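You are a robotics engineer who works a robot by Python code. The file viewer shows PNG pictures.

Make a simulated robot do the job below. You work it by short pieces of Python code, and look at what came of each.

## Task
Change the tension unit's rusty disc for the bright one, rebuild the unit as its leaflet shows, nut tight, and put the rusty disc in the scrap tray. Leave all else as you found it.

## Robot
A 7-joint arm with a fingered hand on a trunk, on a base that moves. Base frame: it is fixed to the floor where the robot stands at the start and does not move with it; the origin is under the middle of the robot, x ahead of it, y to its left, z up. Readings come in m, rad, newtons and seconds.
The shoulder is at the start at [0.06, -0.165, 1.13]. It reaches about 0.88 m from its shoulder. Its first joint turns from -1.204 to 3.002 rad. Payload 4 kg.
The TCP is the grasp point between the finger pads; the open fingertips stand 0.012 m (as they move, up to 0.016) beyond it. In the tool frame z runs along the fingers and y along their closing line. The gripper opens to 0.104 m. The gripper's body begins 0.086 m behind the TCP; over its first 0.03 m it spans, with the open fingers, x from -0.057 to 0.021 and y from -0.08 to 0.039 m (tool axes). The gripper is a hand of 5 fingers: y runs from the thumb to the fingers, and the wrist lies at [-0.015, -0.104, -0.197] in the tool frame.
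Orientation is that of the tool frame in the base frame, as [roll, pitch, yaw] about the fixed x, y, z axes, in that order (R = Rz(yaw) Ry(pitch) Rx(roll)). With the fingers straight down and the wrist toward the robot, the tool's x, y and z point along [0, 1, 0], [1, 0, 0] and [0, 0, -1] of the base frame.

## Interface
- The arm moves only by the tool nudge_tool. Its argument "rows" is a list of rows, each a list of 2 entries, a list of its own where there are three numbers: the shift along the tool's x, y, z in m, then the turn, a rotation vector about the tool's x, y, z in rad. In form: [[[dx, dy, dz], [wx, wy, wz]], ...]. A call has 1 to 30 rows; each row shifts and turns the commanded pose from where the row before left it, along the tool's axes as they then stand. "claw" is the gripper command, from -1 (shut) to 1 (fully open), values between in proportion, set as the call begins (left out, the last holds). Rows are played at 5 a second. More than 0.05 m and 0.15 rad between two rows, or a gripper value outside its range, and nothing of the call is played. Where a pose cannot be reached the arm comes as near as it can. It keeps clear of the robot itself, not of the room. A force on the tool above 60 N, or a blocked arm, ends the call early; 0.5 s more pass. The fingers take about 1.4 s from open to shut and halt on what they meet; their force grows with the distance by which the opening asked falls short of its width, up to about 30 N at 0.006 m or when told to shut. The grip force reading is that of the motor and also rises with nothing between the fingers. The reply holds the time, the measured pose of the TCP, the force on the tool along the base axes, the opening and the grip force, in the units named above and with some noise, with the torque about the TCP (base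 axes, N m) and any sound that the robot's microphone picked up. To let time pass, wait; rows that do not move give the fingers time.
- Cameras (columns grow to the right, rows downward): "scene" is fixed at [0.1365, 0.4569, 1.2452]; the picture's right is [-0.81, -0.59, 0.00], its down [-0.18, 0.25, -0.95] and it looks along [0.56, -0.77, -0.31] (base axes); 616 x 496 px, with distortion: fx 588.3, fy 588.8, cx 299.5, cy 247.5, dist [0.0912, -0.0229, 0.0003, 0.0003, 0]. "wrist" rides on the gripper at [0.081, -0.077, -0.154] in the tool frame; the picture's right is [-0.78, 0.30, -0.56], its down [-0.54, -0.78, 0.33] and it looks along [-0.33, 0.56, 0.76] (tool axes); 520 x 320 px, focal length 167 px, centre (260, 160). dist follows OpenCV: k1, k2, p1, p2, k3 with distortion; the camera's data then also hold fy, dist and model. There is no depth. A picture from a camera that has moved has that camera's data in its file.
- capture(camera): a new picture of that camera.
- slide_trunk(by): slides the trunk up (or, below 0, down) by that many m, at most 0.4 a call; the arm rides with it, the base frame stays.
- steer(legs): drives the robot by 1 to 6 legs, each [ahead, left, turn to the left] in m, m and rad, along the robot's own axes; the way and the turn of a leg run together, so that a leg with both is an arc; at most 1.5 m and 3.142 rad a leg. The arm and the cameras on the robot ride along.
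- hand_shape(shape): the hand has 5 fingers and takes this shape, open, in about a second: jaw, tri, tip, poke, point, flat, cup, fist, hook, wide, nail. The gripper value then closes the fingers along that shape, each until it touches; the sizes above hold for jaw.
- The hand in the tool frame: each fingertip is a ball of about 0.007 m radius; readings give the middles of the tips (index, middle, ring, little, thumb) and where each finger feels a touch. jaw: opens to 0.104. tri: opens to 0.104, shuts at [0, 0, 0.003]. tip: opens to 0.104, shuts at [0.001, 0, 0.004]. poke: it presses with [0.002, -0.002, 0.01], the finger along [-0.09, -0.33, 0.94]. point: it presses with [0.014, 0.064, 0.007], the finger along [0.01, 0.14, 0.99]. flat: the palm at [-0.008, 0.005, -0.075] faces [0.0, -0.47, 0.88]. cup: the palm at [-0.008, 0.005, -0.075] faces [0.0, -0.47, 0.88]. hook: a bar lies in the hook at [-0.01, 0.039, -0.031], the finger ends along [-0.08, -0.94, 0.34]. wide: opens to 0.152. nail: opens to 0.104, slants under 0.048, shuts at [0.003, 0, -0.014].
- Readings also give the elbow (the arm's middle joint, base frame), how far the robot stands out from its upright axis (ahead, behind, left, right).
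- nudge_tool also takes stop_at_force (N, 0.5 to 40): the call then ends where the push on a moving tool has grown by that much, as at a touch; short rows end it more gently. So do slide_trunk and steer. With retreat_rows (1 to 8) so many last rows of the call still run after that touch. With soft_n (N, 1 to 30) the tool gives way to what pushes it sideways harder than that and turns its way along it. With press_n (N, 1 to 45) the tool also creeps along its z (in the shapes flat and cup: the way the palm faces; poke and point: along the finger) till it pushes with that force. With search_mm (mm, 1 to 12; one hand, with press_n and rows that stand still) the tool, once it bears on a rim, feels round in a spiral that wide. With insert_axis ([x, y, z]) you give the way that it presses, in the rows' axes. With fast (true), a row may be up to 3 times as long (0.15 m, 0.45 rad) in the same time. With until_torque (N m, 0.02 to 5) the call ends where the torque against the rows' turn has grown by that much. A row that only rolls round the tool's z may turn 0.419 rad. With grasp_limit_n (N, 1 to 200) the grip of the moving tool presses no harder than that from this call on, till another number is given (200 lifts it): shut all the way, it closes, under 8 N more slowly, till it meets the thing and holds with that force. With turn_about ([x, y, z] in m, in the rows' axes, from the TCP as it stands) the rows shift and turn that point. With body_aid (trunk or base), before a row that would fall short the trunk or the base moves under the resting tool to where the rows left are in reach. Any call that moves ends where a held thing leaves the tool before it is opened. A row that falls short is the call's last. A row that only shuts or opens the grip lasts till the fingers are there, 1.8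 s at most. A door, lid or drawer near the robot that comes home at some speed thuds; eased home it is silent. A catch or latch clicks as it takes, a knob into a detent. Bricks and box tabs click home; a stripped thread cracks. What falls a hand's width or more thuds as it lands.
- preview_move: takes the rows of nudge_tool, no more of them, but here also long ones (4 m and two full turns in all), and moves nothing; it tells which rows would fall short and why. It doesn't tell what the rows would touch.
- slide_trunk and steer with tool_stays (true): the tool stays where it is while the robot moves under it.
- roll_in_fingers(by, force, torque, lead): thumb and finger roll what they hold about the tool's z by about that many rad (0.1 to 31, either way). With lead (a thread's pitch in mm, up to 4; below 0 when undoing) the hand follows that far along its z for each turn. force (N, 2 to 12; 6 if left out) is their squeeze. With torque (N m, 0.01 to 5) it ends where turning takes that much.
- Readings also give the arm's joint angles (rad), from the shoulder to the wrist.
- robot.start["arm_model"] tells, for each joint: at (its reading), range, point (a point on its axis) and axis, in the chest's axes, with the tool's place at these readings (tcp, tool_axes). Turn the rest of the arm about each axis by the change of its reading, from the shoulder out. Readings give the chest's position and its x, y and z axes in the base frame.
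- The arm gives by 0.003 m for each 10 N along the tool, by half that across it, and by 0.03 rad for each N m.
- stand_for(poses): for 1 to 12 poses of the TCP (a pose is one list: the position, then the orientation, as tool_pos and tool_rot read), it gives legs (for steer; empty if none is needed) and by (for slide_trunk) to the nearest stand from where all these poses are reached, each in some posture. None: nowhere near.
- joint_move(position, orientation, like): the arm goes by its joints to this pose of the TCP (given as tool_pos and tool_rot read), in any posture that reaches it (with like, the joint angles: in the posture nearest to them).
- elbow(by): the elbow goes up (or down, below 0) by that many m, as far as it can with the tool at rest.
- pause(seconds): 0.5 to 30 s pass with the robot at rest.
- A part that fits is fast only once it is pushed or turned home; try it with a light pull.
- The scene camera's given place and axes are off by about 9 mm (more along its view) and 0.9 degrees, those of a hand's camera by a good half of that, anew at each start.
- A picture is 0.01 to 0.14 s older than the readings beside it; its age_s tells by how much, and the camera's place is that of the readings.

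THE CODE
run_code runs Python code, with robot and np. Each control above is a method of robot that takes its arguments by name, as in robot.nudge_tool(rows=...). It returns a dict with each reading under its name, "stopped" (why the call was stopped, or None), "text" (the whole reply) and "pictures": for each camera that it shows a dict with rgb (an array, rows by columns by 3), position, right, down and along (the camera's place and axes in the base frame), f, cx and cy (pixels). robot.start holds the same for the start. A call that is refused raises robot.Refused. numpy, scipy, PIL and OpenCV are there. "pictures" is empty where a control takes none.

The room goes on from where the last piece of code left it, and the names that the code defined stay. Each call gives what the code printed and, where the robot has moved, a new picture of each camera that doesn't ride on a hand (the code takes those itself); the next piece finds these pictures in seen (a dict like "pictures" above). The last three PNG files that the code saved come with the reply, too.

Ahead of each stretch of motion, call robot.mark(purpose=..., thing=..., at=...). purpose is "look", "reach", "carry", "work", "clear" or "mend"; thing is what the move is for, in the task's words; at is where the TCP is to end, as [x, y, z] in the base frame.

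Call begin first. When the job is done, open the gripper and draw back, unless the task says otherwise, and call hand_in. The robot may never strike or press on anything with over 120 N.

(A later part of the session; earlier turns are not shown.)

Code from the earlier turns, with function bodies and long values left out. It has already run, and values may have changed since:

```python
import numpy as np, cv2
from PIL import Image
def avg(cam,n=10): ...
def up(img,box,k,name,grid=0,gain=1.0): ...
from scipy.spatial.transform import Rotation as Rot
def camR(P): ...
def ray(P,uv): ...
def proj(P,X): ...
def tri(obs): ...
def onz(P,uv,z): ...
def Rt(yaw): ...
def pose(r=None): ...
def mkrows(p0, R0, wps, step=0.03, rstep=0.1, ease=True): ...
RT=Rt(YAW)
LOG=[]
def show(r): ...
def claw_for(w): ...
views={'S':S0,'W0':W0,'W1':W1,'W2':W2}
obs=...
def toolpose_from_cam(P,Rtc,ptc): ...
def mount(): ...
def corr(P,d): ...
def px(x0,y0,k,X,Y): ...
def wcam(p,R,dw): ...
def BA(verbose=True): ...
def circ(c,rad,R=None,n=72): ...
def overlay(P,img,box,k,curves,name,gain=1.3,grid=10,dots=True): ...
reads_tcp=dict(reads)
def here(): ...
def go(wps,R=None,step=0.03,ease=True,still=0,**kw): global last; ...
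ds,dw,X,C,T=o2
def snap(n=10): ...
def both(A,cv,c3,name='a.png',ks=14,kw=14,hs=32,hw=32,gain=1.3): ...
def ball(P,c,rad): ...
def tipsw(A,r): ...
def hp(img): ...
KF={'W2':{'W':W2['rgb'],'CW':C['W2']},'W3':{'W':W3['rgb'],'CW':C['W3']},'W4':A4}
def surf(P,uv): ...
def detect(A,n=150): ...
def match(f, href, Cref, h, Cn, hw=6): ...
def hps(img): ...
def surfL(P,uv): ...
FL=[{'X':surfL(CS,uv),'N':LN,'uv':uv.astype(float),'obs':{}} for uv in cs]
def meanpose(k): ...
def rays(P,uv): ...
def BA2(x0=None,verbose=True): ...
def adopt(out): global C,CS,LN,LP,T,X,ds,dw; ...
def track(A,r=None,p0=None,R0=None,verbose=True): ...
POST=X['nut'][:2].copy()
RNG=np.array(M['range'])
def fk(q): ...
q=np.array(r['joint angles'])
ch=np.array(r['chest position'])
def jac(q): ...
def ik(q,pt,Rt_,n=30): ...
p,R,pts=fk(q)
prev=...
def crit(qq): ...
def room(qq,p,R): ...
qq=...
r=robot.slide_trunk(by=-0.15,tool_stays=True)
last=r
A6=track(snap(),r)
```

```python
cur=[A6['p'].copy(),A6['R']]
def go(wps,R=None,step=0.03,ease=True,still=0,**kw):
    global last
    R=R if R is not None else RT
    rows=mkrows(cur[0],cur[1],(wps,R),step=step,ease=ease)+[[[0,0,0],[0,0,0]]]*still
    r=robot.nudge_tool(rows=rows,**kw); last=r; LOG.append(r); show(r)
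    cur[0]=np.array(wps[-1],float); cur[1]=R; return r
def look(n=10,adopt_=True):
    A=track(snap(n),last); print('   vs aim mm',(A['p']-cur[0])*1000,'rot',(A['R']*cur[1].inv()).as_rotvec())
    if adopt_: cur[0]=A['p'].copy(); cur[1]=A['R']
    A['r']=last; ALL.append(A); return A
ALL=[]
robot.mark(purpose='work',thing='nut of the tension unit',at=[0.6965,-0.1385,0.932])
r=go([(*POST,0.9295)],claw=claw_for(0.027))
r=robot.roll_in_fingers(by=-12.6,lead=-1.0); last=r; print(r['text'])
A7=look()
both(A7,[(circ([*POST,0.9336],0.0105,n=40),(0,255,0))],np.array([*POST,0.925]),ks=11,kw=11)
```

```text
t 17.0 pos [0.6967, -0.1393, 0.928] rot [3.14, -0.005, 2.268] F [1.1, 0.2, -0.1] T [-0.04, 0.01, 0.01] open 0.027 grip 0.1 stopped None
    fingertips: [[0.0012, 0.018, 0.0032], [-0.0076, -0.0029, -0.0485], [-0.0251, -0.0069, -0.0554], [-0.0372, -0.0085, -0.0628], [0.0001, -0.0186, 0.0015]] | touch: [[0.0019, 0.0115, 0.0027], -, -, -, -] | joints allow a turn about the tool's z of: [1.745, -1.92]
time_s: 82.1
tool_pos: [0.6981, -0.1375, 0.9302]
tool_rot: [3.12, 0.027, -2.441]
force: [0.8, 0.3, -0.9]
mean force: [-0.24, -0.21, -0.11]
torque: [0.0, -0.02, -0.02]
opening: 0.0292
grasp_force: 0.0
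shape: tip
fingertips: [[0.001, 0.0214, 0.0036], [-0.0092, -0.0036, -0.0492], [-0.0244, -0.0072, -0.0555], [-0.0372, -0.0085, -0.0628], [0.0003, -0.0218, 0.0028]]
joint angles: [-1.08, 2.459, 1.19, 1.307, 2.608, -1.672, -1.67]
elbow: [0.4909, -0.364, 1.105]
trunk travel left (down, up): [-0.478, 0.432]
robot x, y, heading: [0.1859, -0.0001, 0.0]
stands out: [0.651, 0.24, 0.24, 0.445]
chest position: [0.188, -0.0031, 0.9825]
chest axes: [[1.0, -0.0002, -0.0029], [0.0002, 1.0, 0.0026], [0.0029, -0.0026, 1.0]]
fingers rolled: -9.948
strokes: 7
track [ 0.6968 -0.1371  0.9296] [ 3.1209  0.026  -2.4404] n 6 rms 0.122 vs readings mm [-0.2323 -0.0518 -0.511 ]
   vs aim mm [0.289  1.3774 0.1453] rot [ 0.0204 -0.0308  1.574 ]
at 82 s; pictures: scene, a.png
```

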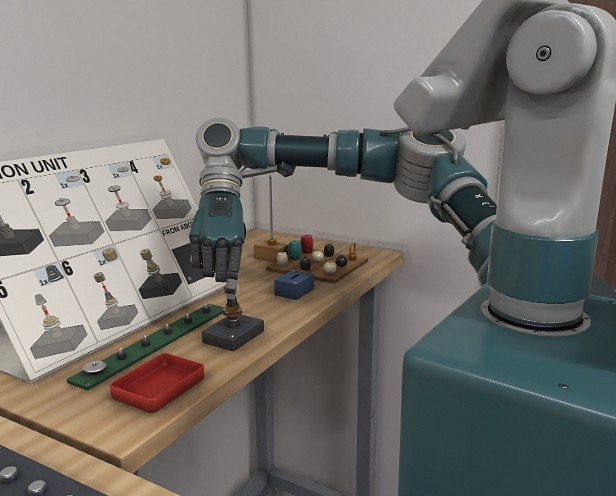

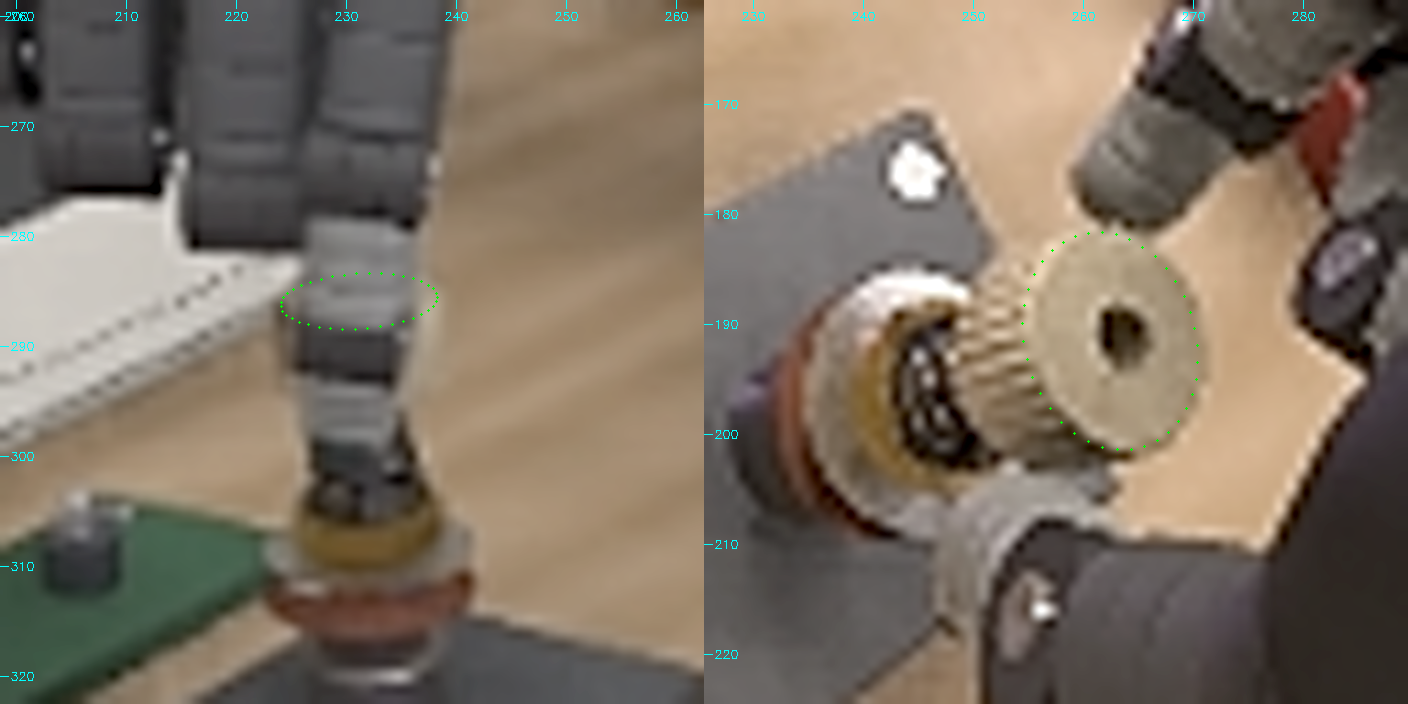

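```python
import time, re
pv=robot.preview_move(rows=[[[0,0,0],[0,0,0]]]); print(pv)
def pvtips(rows):
    t=robot.preview_move(rows=rows)['text']; return np.array(eval(re.search(r'\(base frame\): (\[\[.*\]\])',t).group(1)))
for d in ([0,0,-0.2],[0,0,-1.0],[0,0,1.0],[1.0,0,0]):
    print(d,robot.preview_move(rows=[[d,[0,0,0]]])['text'])
p,R=pose(last); print(p+R.apply(last['fingertips']),R.as_matrix())
up(A7['W'],(0,0,520,320),2,'a.png',20)
```

```text
{'stopped': None, 'text': 'every row is in reach\nfingertips at the last pose, as now bent (base frame): [[0.684, -0.122, 0.926], [0.706, -0.136, 0.979], [0.721, -0.129, 0.985], [0.73, -0.123, 0.992], [0.712, -0.155, 0.926]]', 'every row is in reach': '', 'fingertips at the last pose, as now bent (base frame)': [[0.684, -0.122, 0.926], [0.706, -0.136, 0.979], [0.721, -0.129, 0.985], [0.73, -0.123, 0.992], [0.712, -0.155, 0.926]], 'pictures': {}}
[0, 0, -0.2] would fall short: row 1 (row 1: joint 2, 6 at its end (1 is at the shoulder); short by 0.07 m and 0.0 rad; the last pose is in reach with the trunk moved by 0.05 m; with body_aid the robot looks for a place from which the rows are in reach)
fingertips at the last pose, as now bent (base frame): [[0.682, -0.128, 1.126], [0.704, -0.142, 1.179], [0.719, -0.135, 1.185], [0.728, -0.129, 1.192], [0.71, -0.161, 1.126]]
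[0, 0, -1.0] would fall short: row 1 (row 1: joint 2, 6 at its end (1 is at the shoulder); short by 0.87 m and 0.0 rad; no clear posture reaches the last pose from here; with body_aid the robot looks for a place from which the rows are in reach)
fingertips at the last pose, as now bent (base frame): [[0.676, -0.152, 1.926], [0.698, -0.166, 1.978], [0.712, -0.159, 1.985], [0.721, -0.153, 1.992], [0.703, -0.185, 1.926]]
[0, 0, 1.0] would fall short: row 1 (row 1: joint 1, 2 at its end (1 is at the shoulder); short by 0.818 m and 0.0 rad; no clear posture reaches the last pose from here; with body_aid the robot looks for a place from which the rows are in reach)
fingertips at the last pose, as now bent (base frame): [[0.692, -0.092, -0.073], [0.714, -0.106, -0.021], [0.729, -0.099, -0.014], [0.738, -0.093, -0.007], [0.72, -0.125, -0.073]]
[1.0, 0, 0] would fall short: row 1 (row 1: joint 6 at its end (1 is at the shoulder); short by 0.708 m and 0.0 rad; no clear posture reaches the last pose from here; it does with the base -0.141 m ahead and -0.141 to the left; with body_aid the robot looks for a place from which the rows are in reach)
fingertips at the last pose, as now bent (base frame): [[-0.08, -0.767, 0.9], [-0.058, -0.781, 0.953], [-0.043, -0.774, 0.959], [-0.034, -0.768, 0.967], [-0.052, -0.8, 0.9]]
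[[ 0.6836 -0.1217  0.927 ]
 [ 0.7071 -0.136   0.9795]
 [ 0.721  -0.1292  0.9862]
 [ 0.7316 -0.1221  0.9938]
 [ 0.7119 -0.1543  0.9269]] [[-0.7642 -0.645   0.0067]
 [-0.6444  0.7639  0.0339]
 [-0.027   0.0216 -0.9994]]
at 82 s; pictures: scene, a.png
```

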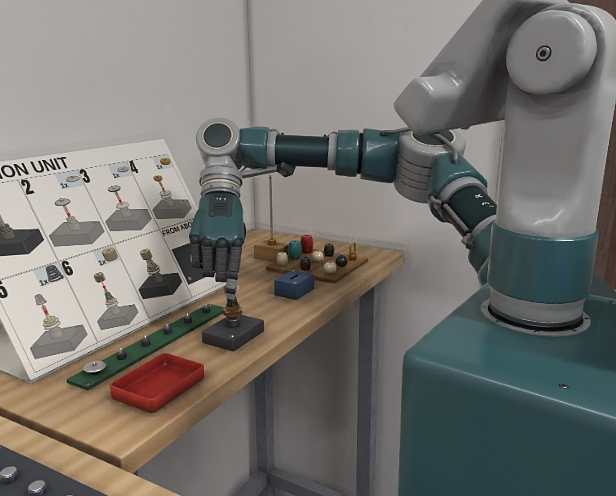

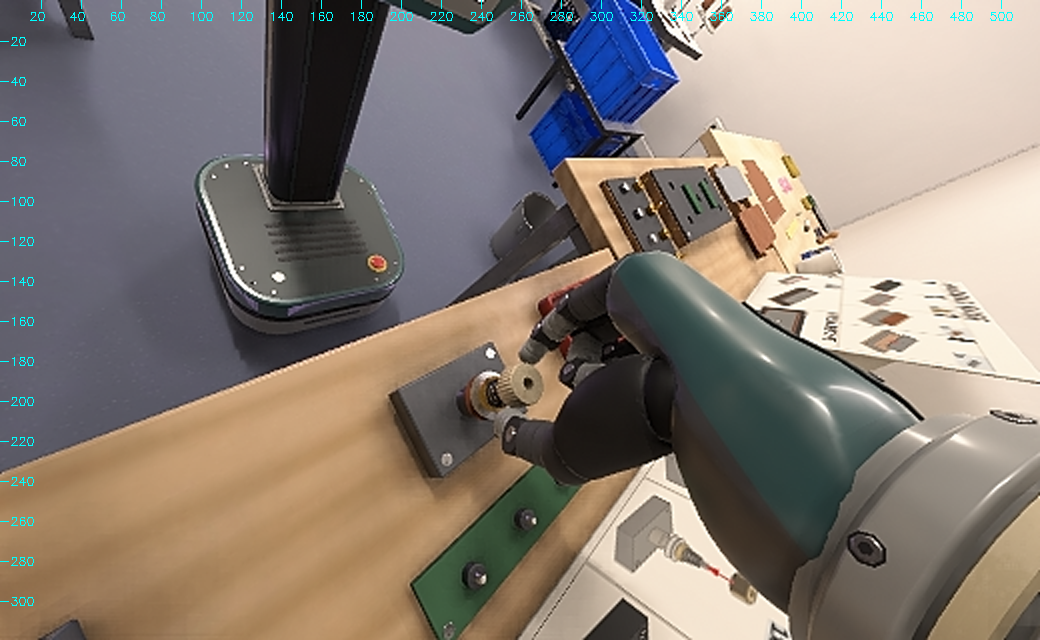

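```python
def aim():
    # the pose from which the next rows start, read off the preview (nothing moves)
    f=lambda rows: np.array(robot.preview_move(rows=rows)['fingertips at the last pose, as now bent (base frame)'])
    Z=[0,0,0]; cols=[]
    for k in range(3):
        d=np.zeros(3); d[k]=1.9
        cols.append((f([[d.tolist(),Z]])-f([[(-d).tolist(),Z]])).mean(0)/3.8)
    u,s,vt=np.linalg.svd(np.array(cols).T); R=Rot.from_matrix(u@vt)
    ps=[]
    for w in ([0,0,0],[np.pi,0,0],[0,np.pi,0],[0,0,np.pi]):
        ps.append(f([[Z,w]]).mean(0))
    return np.mean(ps,0),R
t0=time.time(); pa,Ra=aim(); print(pa,Ra.as_euler('xyz'),time.time()-t0)
def turnrows(p0,R0,p1,yaw0,yaw1,rstep):
    n=int(np.ceil(abs(yaw1-yaw0)/rstep*1.25)); t=np.arange(1,n+1)/n; t=0.5*t+0.5*(t*t*(3-2*t))
    e0=(R0*Rt(yaw0).inv()).as_rotvec(); rows=[]; pc=np.array(p0); Rc=R0
    for ti in t:
        pn=p0+(np.array(p1)-p0)*ti; Rn=Rot.from_rotvec(e0*(1-ti))*Rt(yaw0+(yaw1-yaw0)*ti)
        rows.append([Rc.inv().apply(pn-pc).tolist(),(Rc.inv()*Rn).as_rotvec().tolist()]); pc,Rc=pn,Rn
    return rows
def yawof(R): y=R.apply([0,1,0]); return np.arctan2(y[1],y[0])
y0=yawof(Ra); print(np.degrees(y0))
for ya in(-30,-40,-50):
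    rows=turnrows(pa,Ra,(*POST,0.931),y0,np.radians(ya),0.145); print(ya,len(rows),max(np.linalg.norm(r_[1]) for r_ in rows),robot.preview_move(rows=rows[:30])['text'].split('fingertips')[0])
```

```text
Traceback (most recent call last):
  File "code28", line 14, in <module>
    t0=time.time(); pa,Ra=aim(); print(pa,Ra.as_euler('xyz'),time.time()-t0)
                          ~~~^^
  File "code28", line 8, in aim
    cols.append((f([[d.tolist(),Z]])-f([[(-d).tolist(),Z]])).mean(0)/3.8)
                 ~^^^^^^^^^^^^^^^^^^
  File "code28", line 4, in <lambda>
    f=lambda rows: np.array(robot.preview_move(rows=rows)['fingertips at the last pose, as now bent (base frame)'])
                            ~~~~~~~~~~~~~~~~~~^^^^^^^^^^^
Refused: 1.9 is not a number from -1.5 to 1.5
at 82 s; pictures: none, as the robot has not moved
```

```python
def aim():
    f=lambda rows: np.array(robot.preview_move(rows=rows)['fingertips at the last pose, as now bent (base frame)'])
    Z=[0,0,0]; cols=[]
    for k in range(3):
        d=np.zeros(3); d[k]=1.0
        cols.append((f([[d.tolist(),Z]])-f([[(-d).tolist(),Z]])).mean(0)/2)
    u,s,vt=np.linalg.svd(np.array(cols).T); R=Rot.from_matrix(u@vt)
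    ps=[]
    for w in ([0,0,0],[np.pi/2,0,0],[0,np.pi/2,0],[0,0,np.pi/2]):
        ps.append(f([[Z,w],[Z,w]]).mean(0))
    return np.mean(ps,0),R
t0=time.time(); pa,Ra=aim(); print(pa,Ra.as_euler('xyz'),time.time()-t0)
def turnrows(p0,R0,p1,yaw0,yaw1,rstep):
    n=int(np.ceil(abs(yaw1-yaw0)/rstep*1.25)); t=np.arange(1,n+1)/n; t=0.5*t+0.5*(t*t*(3-2*t))
    e0=(R0*Rt(yaw0).inv()).as_rotvec(); rows=[]; pc=np.array(p0); Rc=R0
    for ti in t:
        pn=p0+(np.array(p1)-p0)*ti; Rn=Rot.from_rotvec(e0*(1-ti))*Rt(yaw0+(yaw1-yaw0)*ti)
        rows.append([Rc.inv().apply(pn-pc).tolist(),(Rc.inv()*Rn).as_rotvec().tolist()]); pc,Rc=pn,Rn
    return rows
def yawof(R): y=R.apply([0,1,0]); return np.arctan2(y[1],y[0])
y0=yawof(Ra); print(np.degrees(y0))
for ya in(-30,-40,-50):
    rows=turnrows(pa,Ra,(*POST,0.931),y0,np.radians(ya),0.145); print(ya,len(rows),max(np.linalg.norm(r_[1]) for r_ in rows),robot.preview_move(rows=rows[:30])['text'].split('fingertips')[0])
```

```text
[ 0.6975 -0.1382  0.9296] [ 3.1239  0.0258 -2.4405] 6.502377986907959
130.19572173081315
-30 25 0.1397497345314208 every row is in reach

-40 26 0.1426392665953127 every row is in reach

-50 28 0.14025565703864412 every row is in reach
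at 82 s; pictures: scene
```

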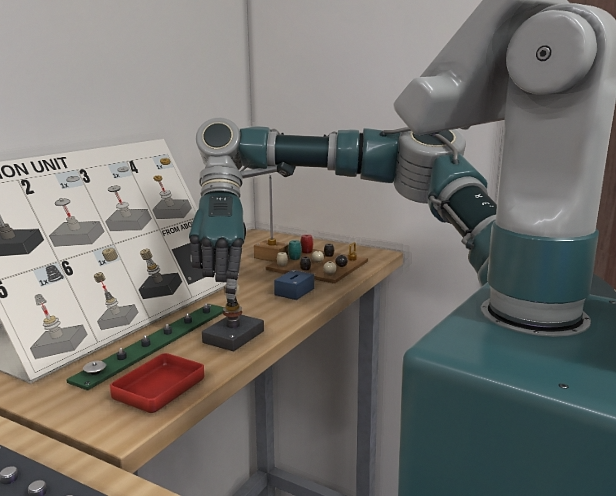

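```python
def turn(p1,yaw1,rstep=0.145,pre=0,post=[],**kw):
    global last
    rows=[[[0,0,0],[0,0,0]]]*pre+turnrows(cur[0],cur[1],p1,yawof(cur[1]),yaw1,rstep)+post
    r=robot.nudge_tool(rows=rows,**kw); last=r; LOG.append(r); show(r); print('    q',r['joint angles'])
    cur[0]=np.array(p1,float); cur[1]=Rt(yaw1); return r
cur[0],cur[1]=pa,Ra
robot.mark(purpose='work',thing='nut of the tension unit',at=[0.6965,-0.1385,0.931])
r=turn((*POST,0.931),np.radians(-40),claw=claw_for(0.037))
A8=look(adopt_=False); print(aim()[0])
both(A8,[(circ([*POST,0.9352],0.0105,n=40),(0,255,0)),(circ([*POST,0.897],0.014,n=40),(0,255,255))],np.array([*POST,0.925]),ks=11,kw=11)
up(A8['W'],(0,0,520,320),2,'b.png',20)
```

```text
t 87.7 pos [0.6977, -0.1372, 0.9311] rot [-3.14, -0.001, 0.875] F [0.6, 0.0, 0.4] T [-0.01, -0.02, -0.01] open 0.037 grip 0.1 stopped None
    fingertips: [[0.0003, 0.0251, 0.0045], [-0.0088, -0.0035, -0.047], [-0.0244, -0.0072, -0.0555], [-0.0372, -0.0085, -0.0628], [-0.0002, -0.0262, 0.0028]] | joints allow a turn about the tool's z of: [0.349, -3.316]
    q [-0.686, 2.539, 0.96, 1.967, 1.585, -1.475, 1.866]
track [ 0.6973 -0.1376  0.9313] [-3.1393  0.0009  0.8751] n 17 rms 0.226 vs readings mm [-0.6111 -0.1516  0.7352]
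   vs aim mm [0.7803 0.8852 0.2921] rot [0.0007 0.0023 0.0024]
[ 0.6974 -0.1384  0.931 ]
at 88 s; pictures: scene, a.png, b.png
```

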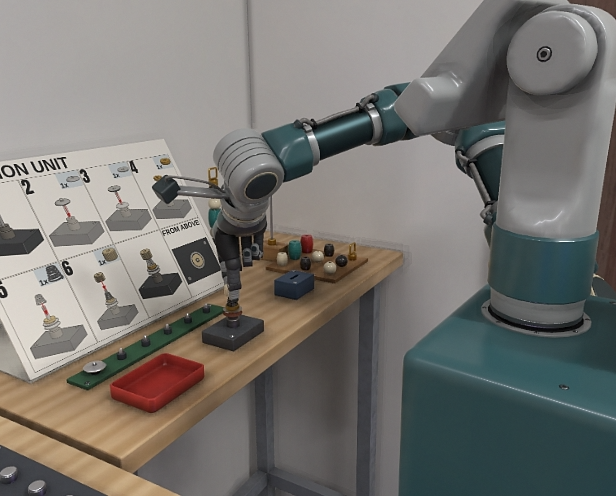

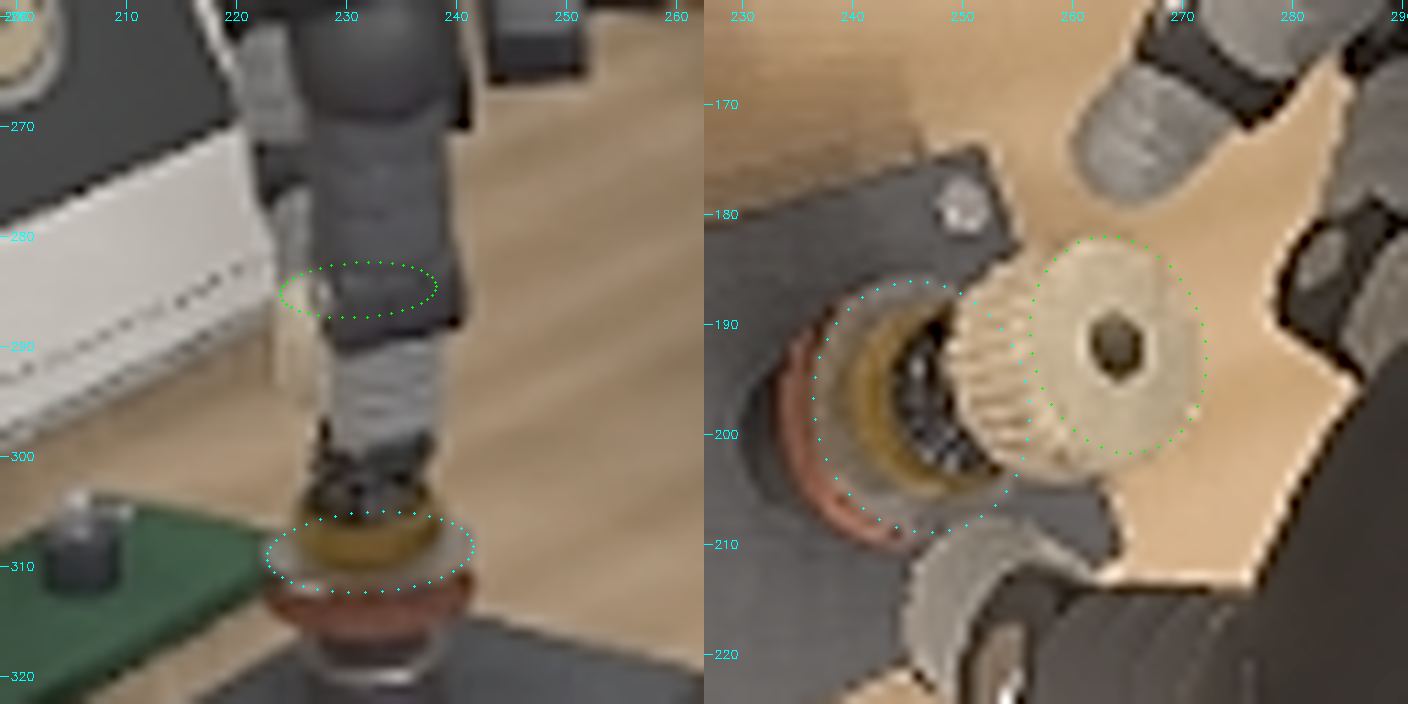

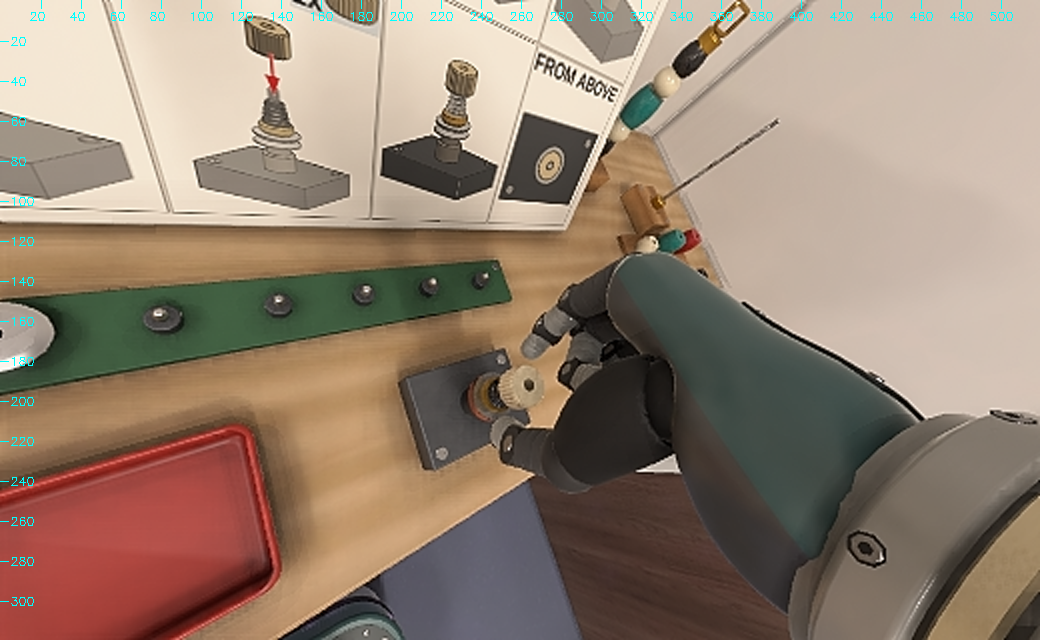

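```python
def marks(A,names,box,k,name,gain=1.3):
    return overlay(A['CW'],A['W'],box,k,[(np.array([X[n]]),(255,0,255)) for n in names],name,gain)
a=marks(A8,['p2','p3'],(60,138,165,178),12,None); b=marks(A8,['p4','p5','p6','rbr'],(160,122,265,162),12,None)
Image.fromarray(np.vstack([a,b])).save('a.png')
marks(A8,['flt','flb','blt','brt','scA','scB'],(190,165,280,245),12,'b.png')
marks(A7,['p5','p6','rbr','flt','brt','frt','scA','scB','frb'],(185,160,285,320),7,'c.png')
```

```text
at 88 s; pictures: a.png, b.png, c.png
```

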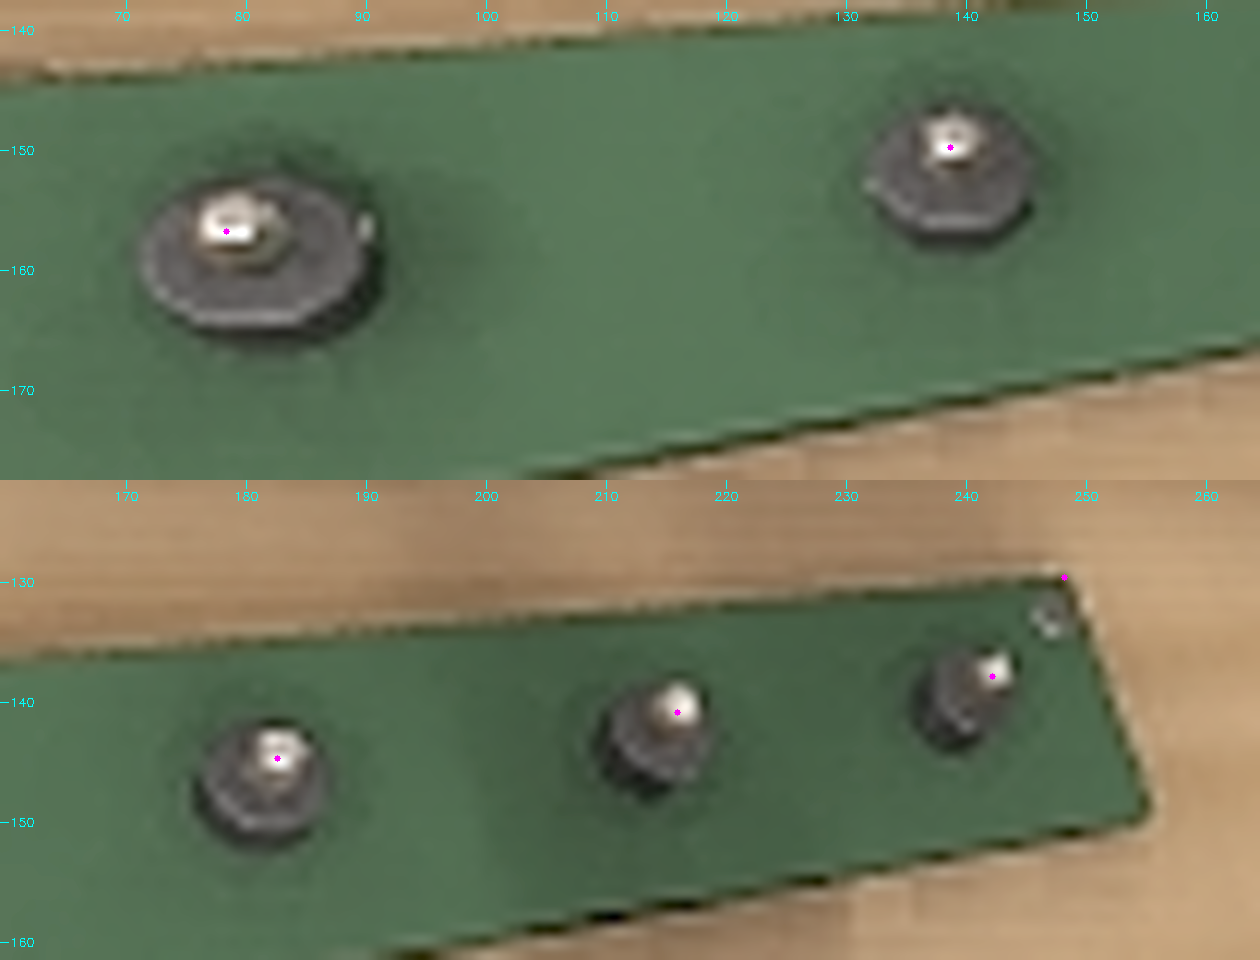

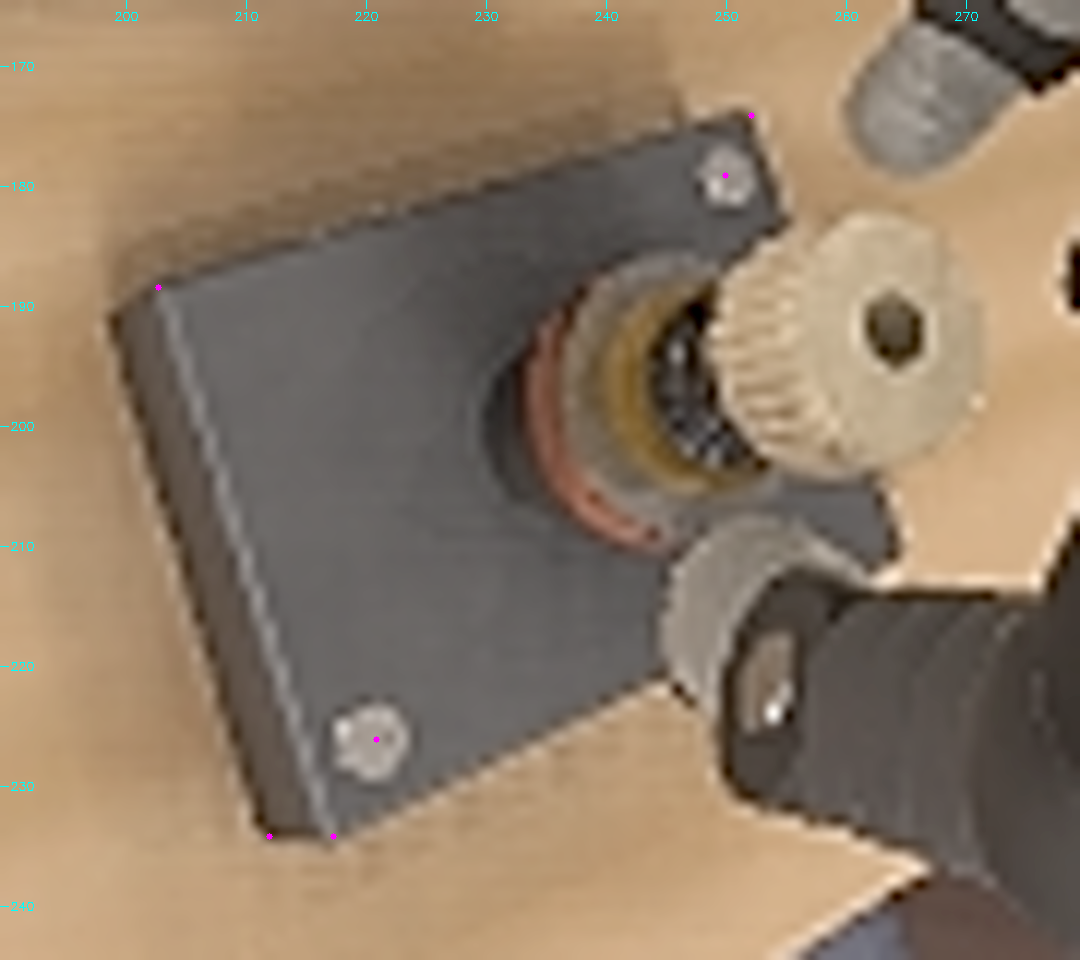

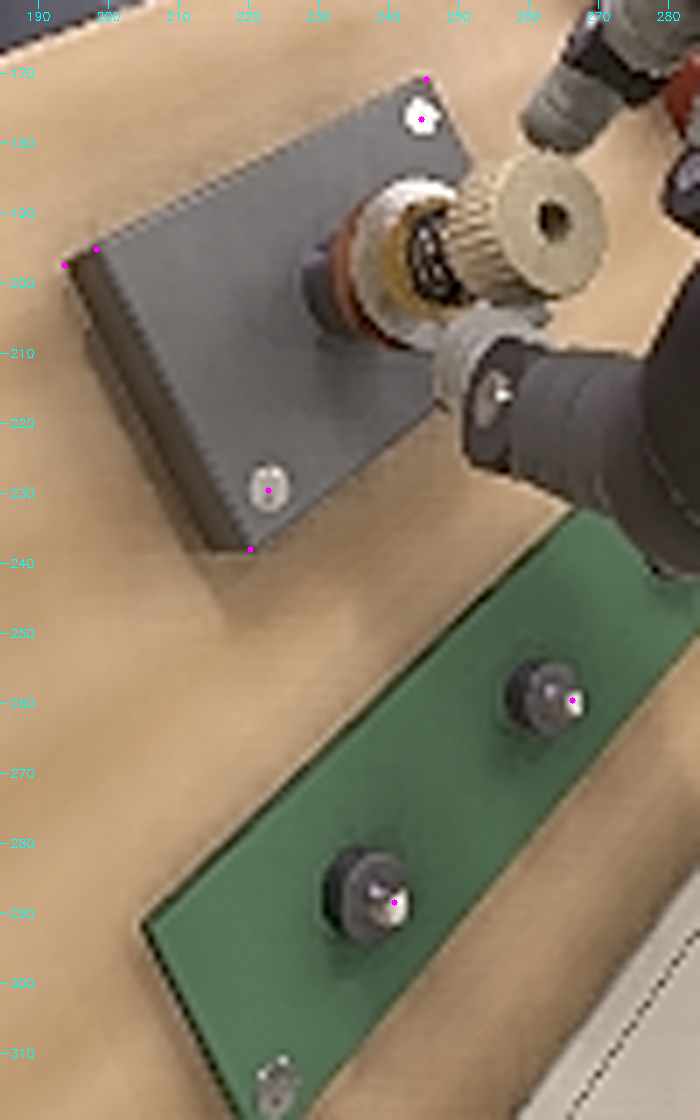

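```python
def addview(k,A,o):
    views[k]=A['Wraw']; reads_tcp[k]=A['r']; obs[k]=o; KF[k]=A
    for i,m in A['m'].items(): FL[i]['obs'][k]=m
addview('W8',A8,{'p2':px(60,138,12,229,220),'p3':px(60,138,12,953,137),'p4':px(160,122,12,280,270),'p5':px(160,122,12,678,223),'p6':px(160,122,12,995,188),'rbr':px(160,122,12,1068,95),
 'scA':px(190,165,12,372,742),'scB':px(190,165,12,727,177),'blt':px(190,165,12,157,284),'brt':px(190,165,12,750,108),'flt':px(190,165,12,333,846),'flb':px(190,165,12,262,840)})
addview('W7',A7,{'p5':px(185,160,7,574,703),'p6':px(185,160,7,395,907),'scA':px(185,160,7,421,116),'scB':px(185,160,7,269,487),'flt':px(185,160,7,428,73),'brt':px(185,160,7,250,552),'frt':px(185,160,7,97,245),'frb':px(185,160,7,60,260)})
adopt(BA2())
POST=X['nut'][:2].copy(); print(POST)
```

```text
cost 151.1436356403415 792 ds [-0.0016  0.0011 -0.0115  0.0138  0.0066  0.0125] dw [-0.0018 -0.002   0.0072 -0.0088  0.0034  0.004 ] leaf [ 0.0004  0.0007 -0.0006]
W0 [ 0.3473 -0.3908  1.1037] [-3.141  -0.0011  1.5712] [ 0.078  -0.2298  0.0157 -0.6824 -0.4712 -0.2147] 16 0.12463494002777009
W1 [ 0.5316 -0.3903  1.1035] [-3.1392 -0.0021  1.5708] [-0.1403 -0.0289  0.1674  0.6743 -0.472   0.588 ] 36 0.09556720847766836
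W2 [ 0.6644 -0.1608  1.0206] [-3.1389 -0.0011  2.267 ] [ 0.1618 -0.4591 -0.487  -0.7249  0.7509 -1.72  ] 44 0.07562645678403818
W3 [ 0.6955 -0.1364  0.9564] [-3.1393 -0.0018  2.2682] [ 0.628   0.3712  0.1347 -0.2399  0.4063 -1.4909] 52 0.09871573233783508
W4 [ 0.6958 -0.1381  0.9299] [-3.1389 -0.0017  2.269 ] [-0.4322  0.6903  0.098   0.0203  0.7385 -0.1643] 59 0.11145608584352566
W8 [ 0.6975 -0.1375  0.9311] [-3.1392 -0.0002  0.876 ] [-0.381  -0.0929  0.5144 -1.1778 -0.9401  1.1111] 17 0.22772740393667787
W7 [ 0.6972 -0.1371  0.9294] [ 3.1211  0.0267 -2.4401] [ 0.1609 -0.0607 -0.7392  0.0564 -0.5313  0.5744] 6 0.1153362354425461
blt [ 0.7222 -0.0967  0.8698]
brt [ 0.7292 -0.1746  0.8698]
flb [ 0.6645 -0.102   0.8517]
flt [ 0.6644 -0.1023  0.87  ]
frb [ 0.6713 -0.1799  0.8516]
frt [ 0.6716 -0.1798  0.8701]
leaf [ 0.8502 -0.3054  0.8573]
nut [ 0.6968 -0.1384  0.9335]
p1 [0.7695 0.0534 0.8703]
p2 [0.7737 0.0078 0.8703]
p3 [ 0.7778 -0.0378  0.8703]
p4 [ 0.7819 -0.0834  0.8703]
p5 [ 0.786  -0.129   0.8703]
p6 [ 0.7901 -0.1746  0.8702]
rbr [ 0.8123 -0.2028  0.8554]
rsc [0.7542 0.076  0.8566]
scA [ 0.6721 -0.1083  0.8708]
scB [ 0.7214 -0.168   0.8704]
S W2 [-0.353  -0.1224]
S W2 [-0.3854 -0.6732]
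W2 W2 [-0.1618 -1.0286]
W2 W2 [-0.0531  0.2691]
S W3 [0.2412 0.7477]
S W3 [-0.3147  0.0243]
W3 W3 [ 0.2441 -0.0298]
W3 W3 [-0.4627  0.3292]
S W4 [-0.3313  0.4109]
S W4 [ 0.2759 -0.2371]
W4 W4 [ 0.0138 -1.4409]
W4 W4 [-0.0619  1.3897]
[ 0.6968 -0.1384]
at 88 s; pictures: none, as the robot has not moved
```

```python
Z0=[[0,0,0],[0,0,0]]
cur[0]=np.array([0.6971,-0.1378,0.9311])
turns=9.948/(2*np.pi)
def nutz(): return 0.9295+turns*0.001
def stroke_undo(y1=115):
    global turns
    y0=yawof(cur[1]); turns+=(np.radians(y1)-y0)/(2*np.pi)
    r=turn((*POST,nutz()+0.0015),np.radians(y1),pre=1,post=[Z0]*3,claw=-1,grasp_limit_n=12)
    print('turns',round(turns,2)); return r
r=stroke_undo()
A9=look(adopt_=False)
both(A9,[(circ([*POST,0.9335+turns*.001],0.0105,n=40),(0,255,0)),(circ([*POST,0.897],0.014,n=40),(0,255,255))],np.array([*POST,0.925]),ks=11,kw=11)
```

```text
t 94.5 pos [0.6975, -0.1383, 0.9328] rot [3.139, 0.0, -2.702] F [-3.0, 2.4, -1.8] T [0.04, -0.01, -0.03] open 0.0165 grip 12.5 stopped None
    mean force: [-2.73, 1.32, -1.96] | fingertips: [[0.0, 0.0152, 0.004], [-0.0081, -0.0021, -0.0585], [-0.0254, -0.0043, -0.0648], [-0.0368, -0.0066, -0.071], [-0.0001, -0.0174, 0.0028]] | touch: [[0.0009, 0.0109, 0.0039], -, -, -, [-0.0011, -0.0116, 0.0031]] | joints allow a turn about the tool's z of: [3.142, -0.524]
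    q [-1.093, 2.379, 1.265, 1.395, 2.534, -1.552, -1.391]
turns 2.01
track [ 0.6968 -0.1371  0.9323] [ 3.1398 -0.     -2.7021] n 3 rms 0.18 vs readings mm [ 0.1537  0.6854 -0.2553]
   vs aim mm [ 0.0791  1.3424 -0.747 ] rot [0.0016 0.0007 0.0032]
at 95 s; pictures: scene, a.png
```

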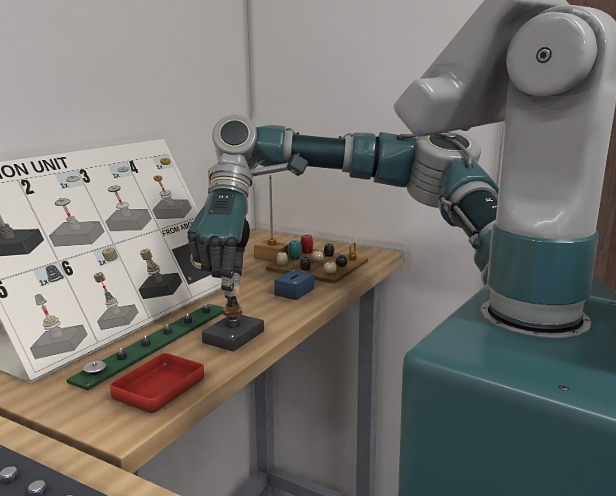

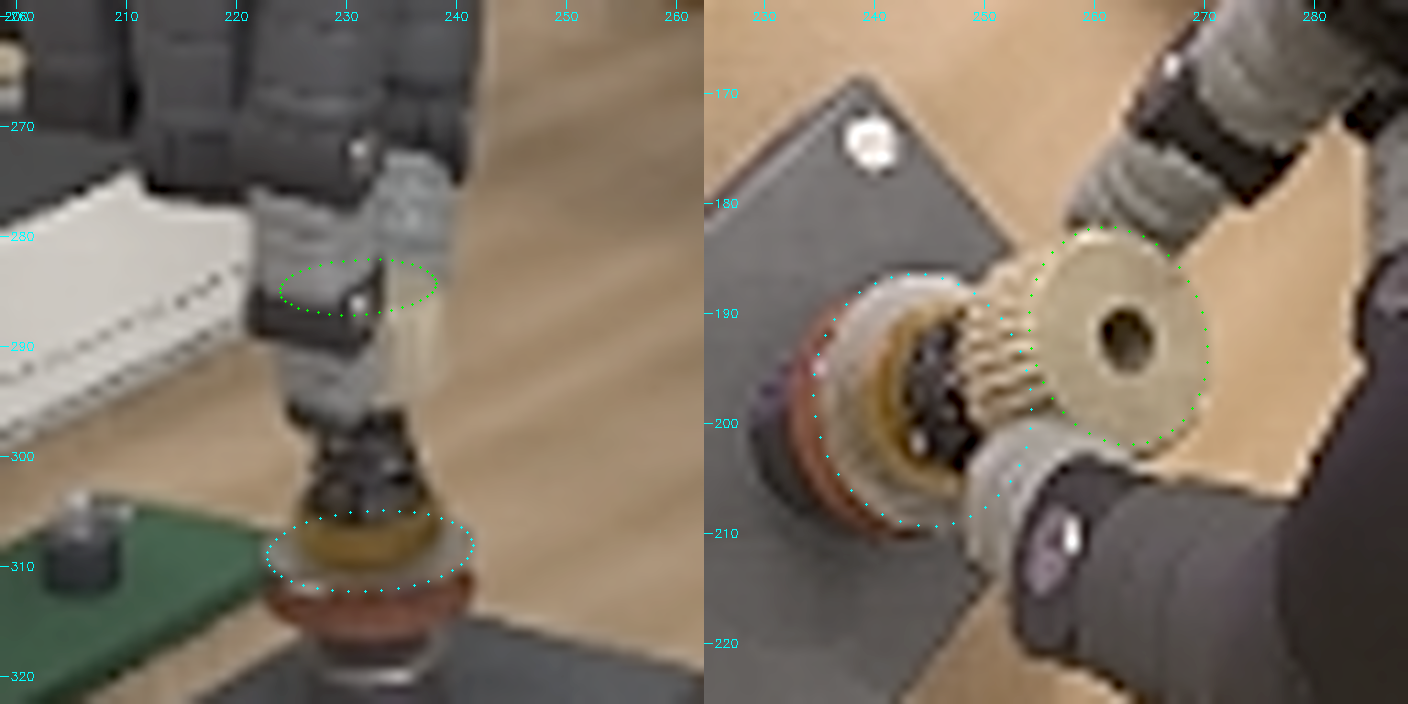

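```python
def stroke_back(y1=-38,z=None):
    return turn((*POST,nutz() if z is None else z),np.radians(y1),pre=1,claw=claw_for(0.036))
for i in range(4):
    stroke_back(); r=stroke_undo(113)
    if r['stopped'] or r['mean force'][2]>-0.9: break
A10=look(adopt_=False)
both(A10,[(circ([*POST,0.9335+turns*.001],0.0105,n=40),(0,255,0)),(circ([*POST,0.897],0.014,n=40),(0,255,255))],np.array([*POST,0.925]),ks=11,kw=11)
```

```text
t 100.8 pos [0.6973, -0.139, 0.9317] rot [-3.14, -0.001, 0.91] F [-0.4, -0.9, -0.1] T [0.0, 0.0, -0.01] open 0.0377 grip 0.1 stopped None
    fingertips: [[-0.0006, 0.0246, 0.0036], [-0.0091, -0.0036, -0.0475], [-0.026, -0.0068, -0.0547], [-0.0369, -0.0093, -0.063], [0.0, -0.026, 0.0029]] | joints allow a turn about the tool's z of: [0.524, -3.142]
    q [-0.735, 2.494, 1.028, 1.981, 1.539, -1.513, 1.834]
t 107.4 pos [0.6971, -0.1387, 0.9341] rot [3.138, 0.004, -2.744] F [-0.1, -1.2, -2.3] T [-0.01, 0.01, -0.03] open 0.0176 grip 11.9 stopped None
    mean force: [-0.31, -1.55, -2.45] | fingertips: [[0.0008, 0.0145, 0.0038], [-0.0078, -0.002, -0.0581], [-0.0253, -0.0043, -0.0659], [-0.0362, -0.0052, -0.0695], [0.0006, -0.0168, 0.0022]] | touch: [[0.0002, 0.0097, 0.0039], -, -, -, [0.0013, -0.0115, 0.0032]] | joints allow a turn about the tool's z of: [3.142, -0.524]
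    q [-1.091, 2.365, 1.267, 1.412, 2.529, -1.524, -1.356]
turns 2.43
t 113.6 pos [0.6979, -0.1382, 0.9304] rot [-3.139, 0.003, 0.91] F [-0.2, -0.8, -0.1] T [0.0, -0.02, 0.0] open 0.0352 grip 0.1 stopped None
    fingertips: [[0.0, 0.0245, 0.004], [-0.008, -0.0039, -0.0474], [-0.025, -0.0071, -0.0546], [-0.036, -0.0082, -0.0613], [0.0003, -0.0259, 0.0035]] | joints allow a turn about the tool's z of: [0.524, -3.142]
    q [-0.744, 2.498, 1.03, 1.977, 1.538, -1.515, 1.836]
t 120.0 pos [0.6973, -0.139, 0.9319] rot [3.136, 0.0, -2.739] F [-1.5, -1.1, -1.4] T [0.01, 0.04, -0.03] open 0.0174 grip 12.3 stopped None
    mean force: [-1.5, -1.32, -1.3] | fingertips: [[0.0004, 0.015, 0.0038], [-0.0086, -0.0013, -0.0582], [-0.0249, -0.0035, -0.0648], [-0.0365, -0.0046, -0.0701], [0.0009, -0.0163, 0.0037]] | touch: [[0.0, 0.0111, 0.0038], -, -, -, [0.0013, -0.0109, 0.0025]] | joints allow a turn about the tool's z of: [3.142, -0.524]
    q [-1.094, 2.368, 1.271, 1.408, 2.527, -1.529, -1.356]
turns 2.85
t 126.2 pos [0.6966, -0.1379, 0.9321] rot [3.138, -0.001, 0.909] F [-0.2, 0.1, 0.4] T [0.01, 0.02, 0.03] open 0.0352 grip 0.1 stopped None
    fingertips: [[0.0004, 0.0244, 0.0034], [-0.0092, -0.0036, -0.0487], [-0.0251, -0.007, -0.0546], [-0.0366, -0.0081, -0.0626], [0.0003, -0.0256, 0.0034]] | joints allow a turn about the tool's z of: [0.524, -3.142]
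    q [-0.717, 2.505, 1.007, 1.984, 1.546, -1.497, 1.841]
t 132.6 pos [0.6971, -0.1368, 0.933] rot [3.135, -0.003, -2.739] F [1.1, -0.6, -0.2] T [0.0, -0.03, -0.03] open 0.0167 grip 11.8 stopped None
    mean force: [0.25, -0.27, -0.97] | fingertips: [[-0.0007, 0.0156, 0.0044], [-0.0088, -0.0031, -0.0587], [-0.026, -0.0035, -0.0658], [-0.0373, -0.0055, -0.0708], [0.0015, -0.0158, 0.0039]] | touch: [[0.0, 0.0102, 0.0033], -, -, -, [0.003, -0.0111, 0.0028]] | joints allow a turn about the tool's z of: [3.142, -0.524]
    q [-1.091, 2.368, 1.26, 1.407, 2.532, -1.527, -1.361]
turns 3.27
t 138.9 pos [0.6966, -0.1373, 0.9328] rot [3.14, -0.002, 0.909] F [-0.6, 0.1, -0.3] T [-0.01, 0.0, 0.04] open 0.0345 grip 0.1 stopped None
    fingertips: [[0.0005, 0.0248, 0.004], [-0.0074, -0.0046, -0.0465], [-0.025, -0.0076, -0.0551], [-0.0357, -0.0079, -0.0616], [0.0, -0.0267, 0.0031]] | joints allow a turn about the tool's z of: [0.524, -3.142]
    q [-0.738, 2.496, 1.031, 1.984, 1.532, -1.515, 1.841]
t 145.3 pos [0.6967, -0.1383, 0.9334] rot [3.137, 0.002, -2.739] F [-1.2, -1.9, -1.2] T [0.01, -0.01, -0.03] open 0.0175 grip 11.6 stopped None
    mean force: [-1.16, -2.65, -1.68] | fingertips: [[0.0006, 0.0147, 0.0045], [-0.0081, -0.0028, -0.0577], [-0.0253, -0.0046, -0.0664], [-0.0371, -0.0053, -0.0714], [0.0011, -0.0165, 0.0032]] | touch: [[0.0013, 0.0107, 0.0038], -, -, -, [0.0012, -0.0105, 0.003]] | joints allow a turn about the tool's z of: [3.142, -0.524]
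    q [-1.089, 2.367, 1.267, 1.408, 2.529, -1.529, -1.36]
turns 3.69
track [ 0.6971 -0.1375  0.933 ] [ 3.1377  0.0032 -2.7384] n 3 rms 0.125 vs readings mm [0.4456 0.2483 0.1641]
   vs aim mm [ 0.293   0.9514 -1.6485] rot [ 0.0048 -0.0014  0.0017]
at 145 s; pictures: scene, a.png
```

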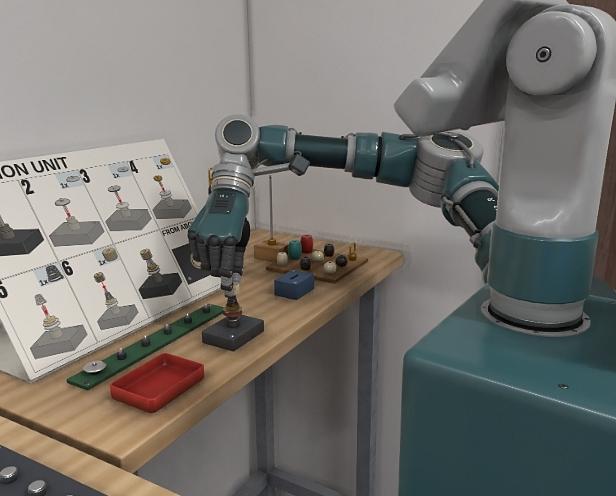

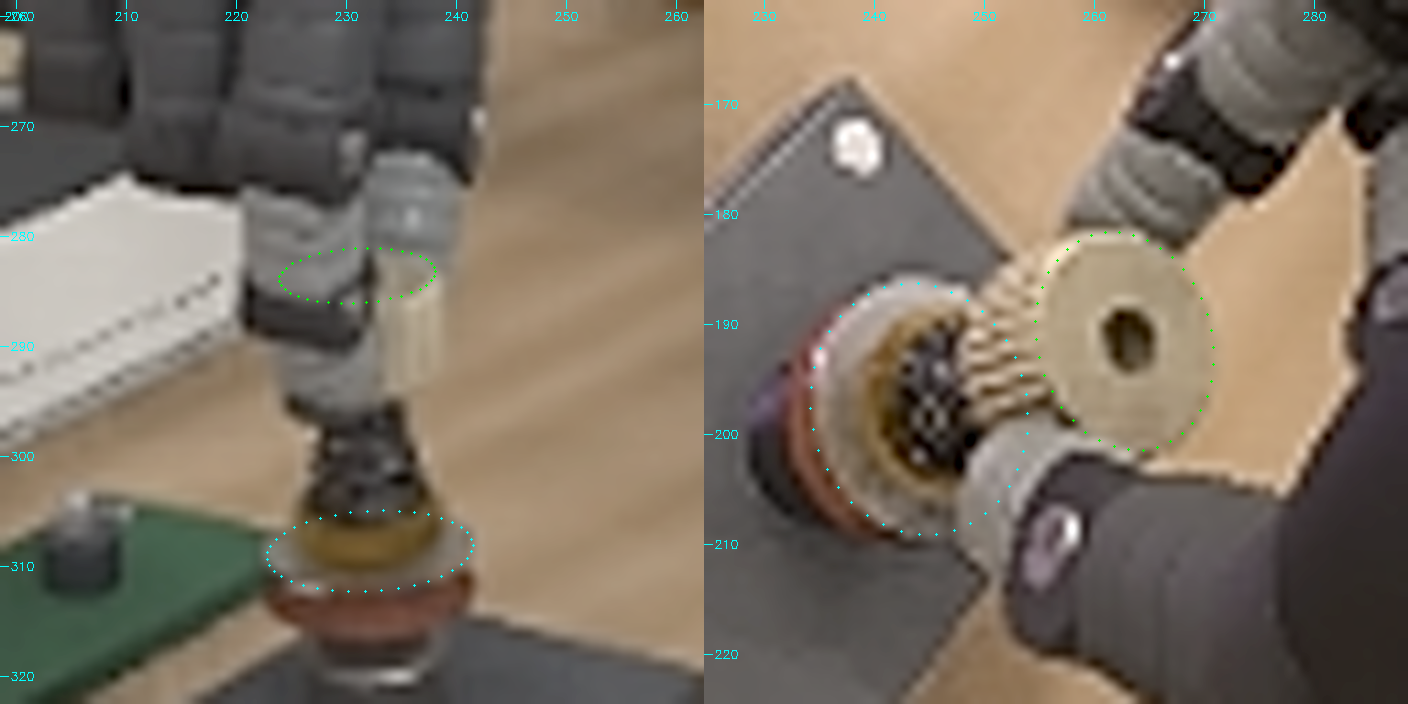

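```python
def stroke_undo(y1=113,pull=0.003):
    global turns
    y0=yawof(cur[1]); turns+=(np.radians(y1)-y0)/(2*np.pi)
    r=turn((*POST,nutz()+pull),np.radians(y1),pre=1,post=[Z0]*3,claw=-1,grasp_limit_n=12)
    print('turns',round(turns,2)); return r
for i in range(4):
    stroke_back(); r=stroke_undo(113)
    if r['stopped'] or r['mean force'][2]>-1.5: break
A11=look(adopt_=False)
both(A11,[(circ([*POST,0.9335+turns*.001],0.0105,n=40),(0,255,0)),(circ([*POST,0.897],0.014,n=40),(0,255,255))],np.array([*POST,0.925]),ks=11,kw=11)
```

```text
t 151.4 pos [0.6965, -0.1387, 0.9331] rot [3.14, 0.001, 0.907] F [0.7, 0.4, 0.2] T [0.03, 0.06, -0.02] open 0.0376 grip 0.1 stopped None
    fingertips: [[-0.0007, 0.0257, 0.0047], [-0.0091, -0.004, -0.0486], [-0.0252, -0.0068, -0.0555], [-0.0359, -0.0088, -0.0621], [0.0007, -0.0258, 0.0019]] | joints allow a turn about the tool's z of: [0.524, -3.142]
    q [-0.733, 2.499, 1.021, 1.981, 1.541, -1.511, 1.841]
t 157.6 pos [0.6984, -0.1376, 0.9347] rot [3.141, 0.0, -2.74] F [-2.9, 0.1, -3.4] T [0.03, -0.04, -0.04] open 0.0189 grip 11.8 stopped None
    mean force: [-2.84, -0.19, -3.63] | fingertips: [[0.001, 0.0148, 0.0039], [-0.0084, -0.0032, -0.0576], [-0.0257, -0.0046, -0.0653], [-0.0368, -0.0054, -0.07], [0.0002, -0.0169, 0.0034]] | touch: [[0.0016, 0.0111, 0.0042], -, -, -, [0.0008, -0.011, 0.0026]] | joints allow a turn about the tool's z of: [3.142, -0.524]
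    q [-1.087, 2.372, 1.265, 1.403, 2.531, -1.532, -1.36]
turns 4.11
t 164.1 pos [0.6969, -0.138, 0.9335] rot [-3.14, -0.003, 0.909] F [-0.8, -0.4, 0.2] T [0.02, 0.0, -0.01] open 0.0359 grip 0.1 stopped None
    fingertips: [[-0.0001, 0.0257, 0.0042], [-0.0095, -0.0038, -0.0467], [-0.0251, -0.0064, -0.0551], [-0.0355, -0.0076, -0.0615], [0.0004, -0.0263, 0.0036]] | joints allow a turn about the tool's z of: [0.524, -3.142]
    q [-0.719, 2.505, 1.011, 1.977, 1.553, -1.496, 1.834]
t 170.3 pos [0.6967, -0.1374, 0.9366] rot [3.139, 0.002, -2.742] F [-0.7, 2.7, -0.4] T [0.03, -0.01, -0.02] open 0.0167 grip 12.5 stopped None
    mean force: [-1.05, 1.93, -0.14] | fingertips: [[0.0002, 0.0144, 0.0047], [-0.0081, -0.0029, -0.0576], [-0.0243, -0.005, -0.0645], [-0.0367, -0.0043, -0.0719], [0.0006, -0.017, 0.0021]] | touch: [[-0.0002, 0.0107, 0.004], -, -, -, [0.0011, -0.0112, 0.0014]] | joints allow a turn about the tool's z of: [3.142, -0.524]
    q [-1.082, 2.368, 1.262, 1.405, 2.534, -1.531, -1.356]
turns 4.53
track [ 0.6971 -0.137   0.9363] [ 3.1387  0.0015 -2.7421] n 3 rms 0.168 vs readings mm [ 0.6544  0.0842 -0.1687]
   vs aim mm [ 0.3464  1.36   -0.6921] rot [ 0.0032 -0.0003 -0.0019]
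at 170 s; pictures: scene, a.png
```

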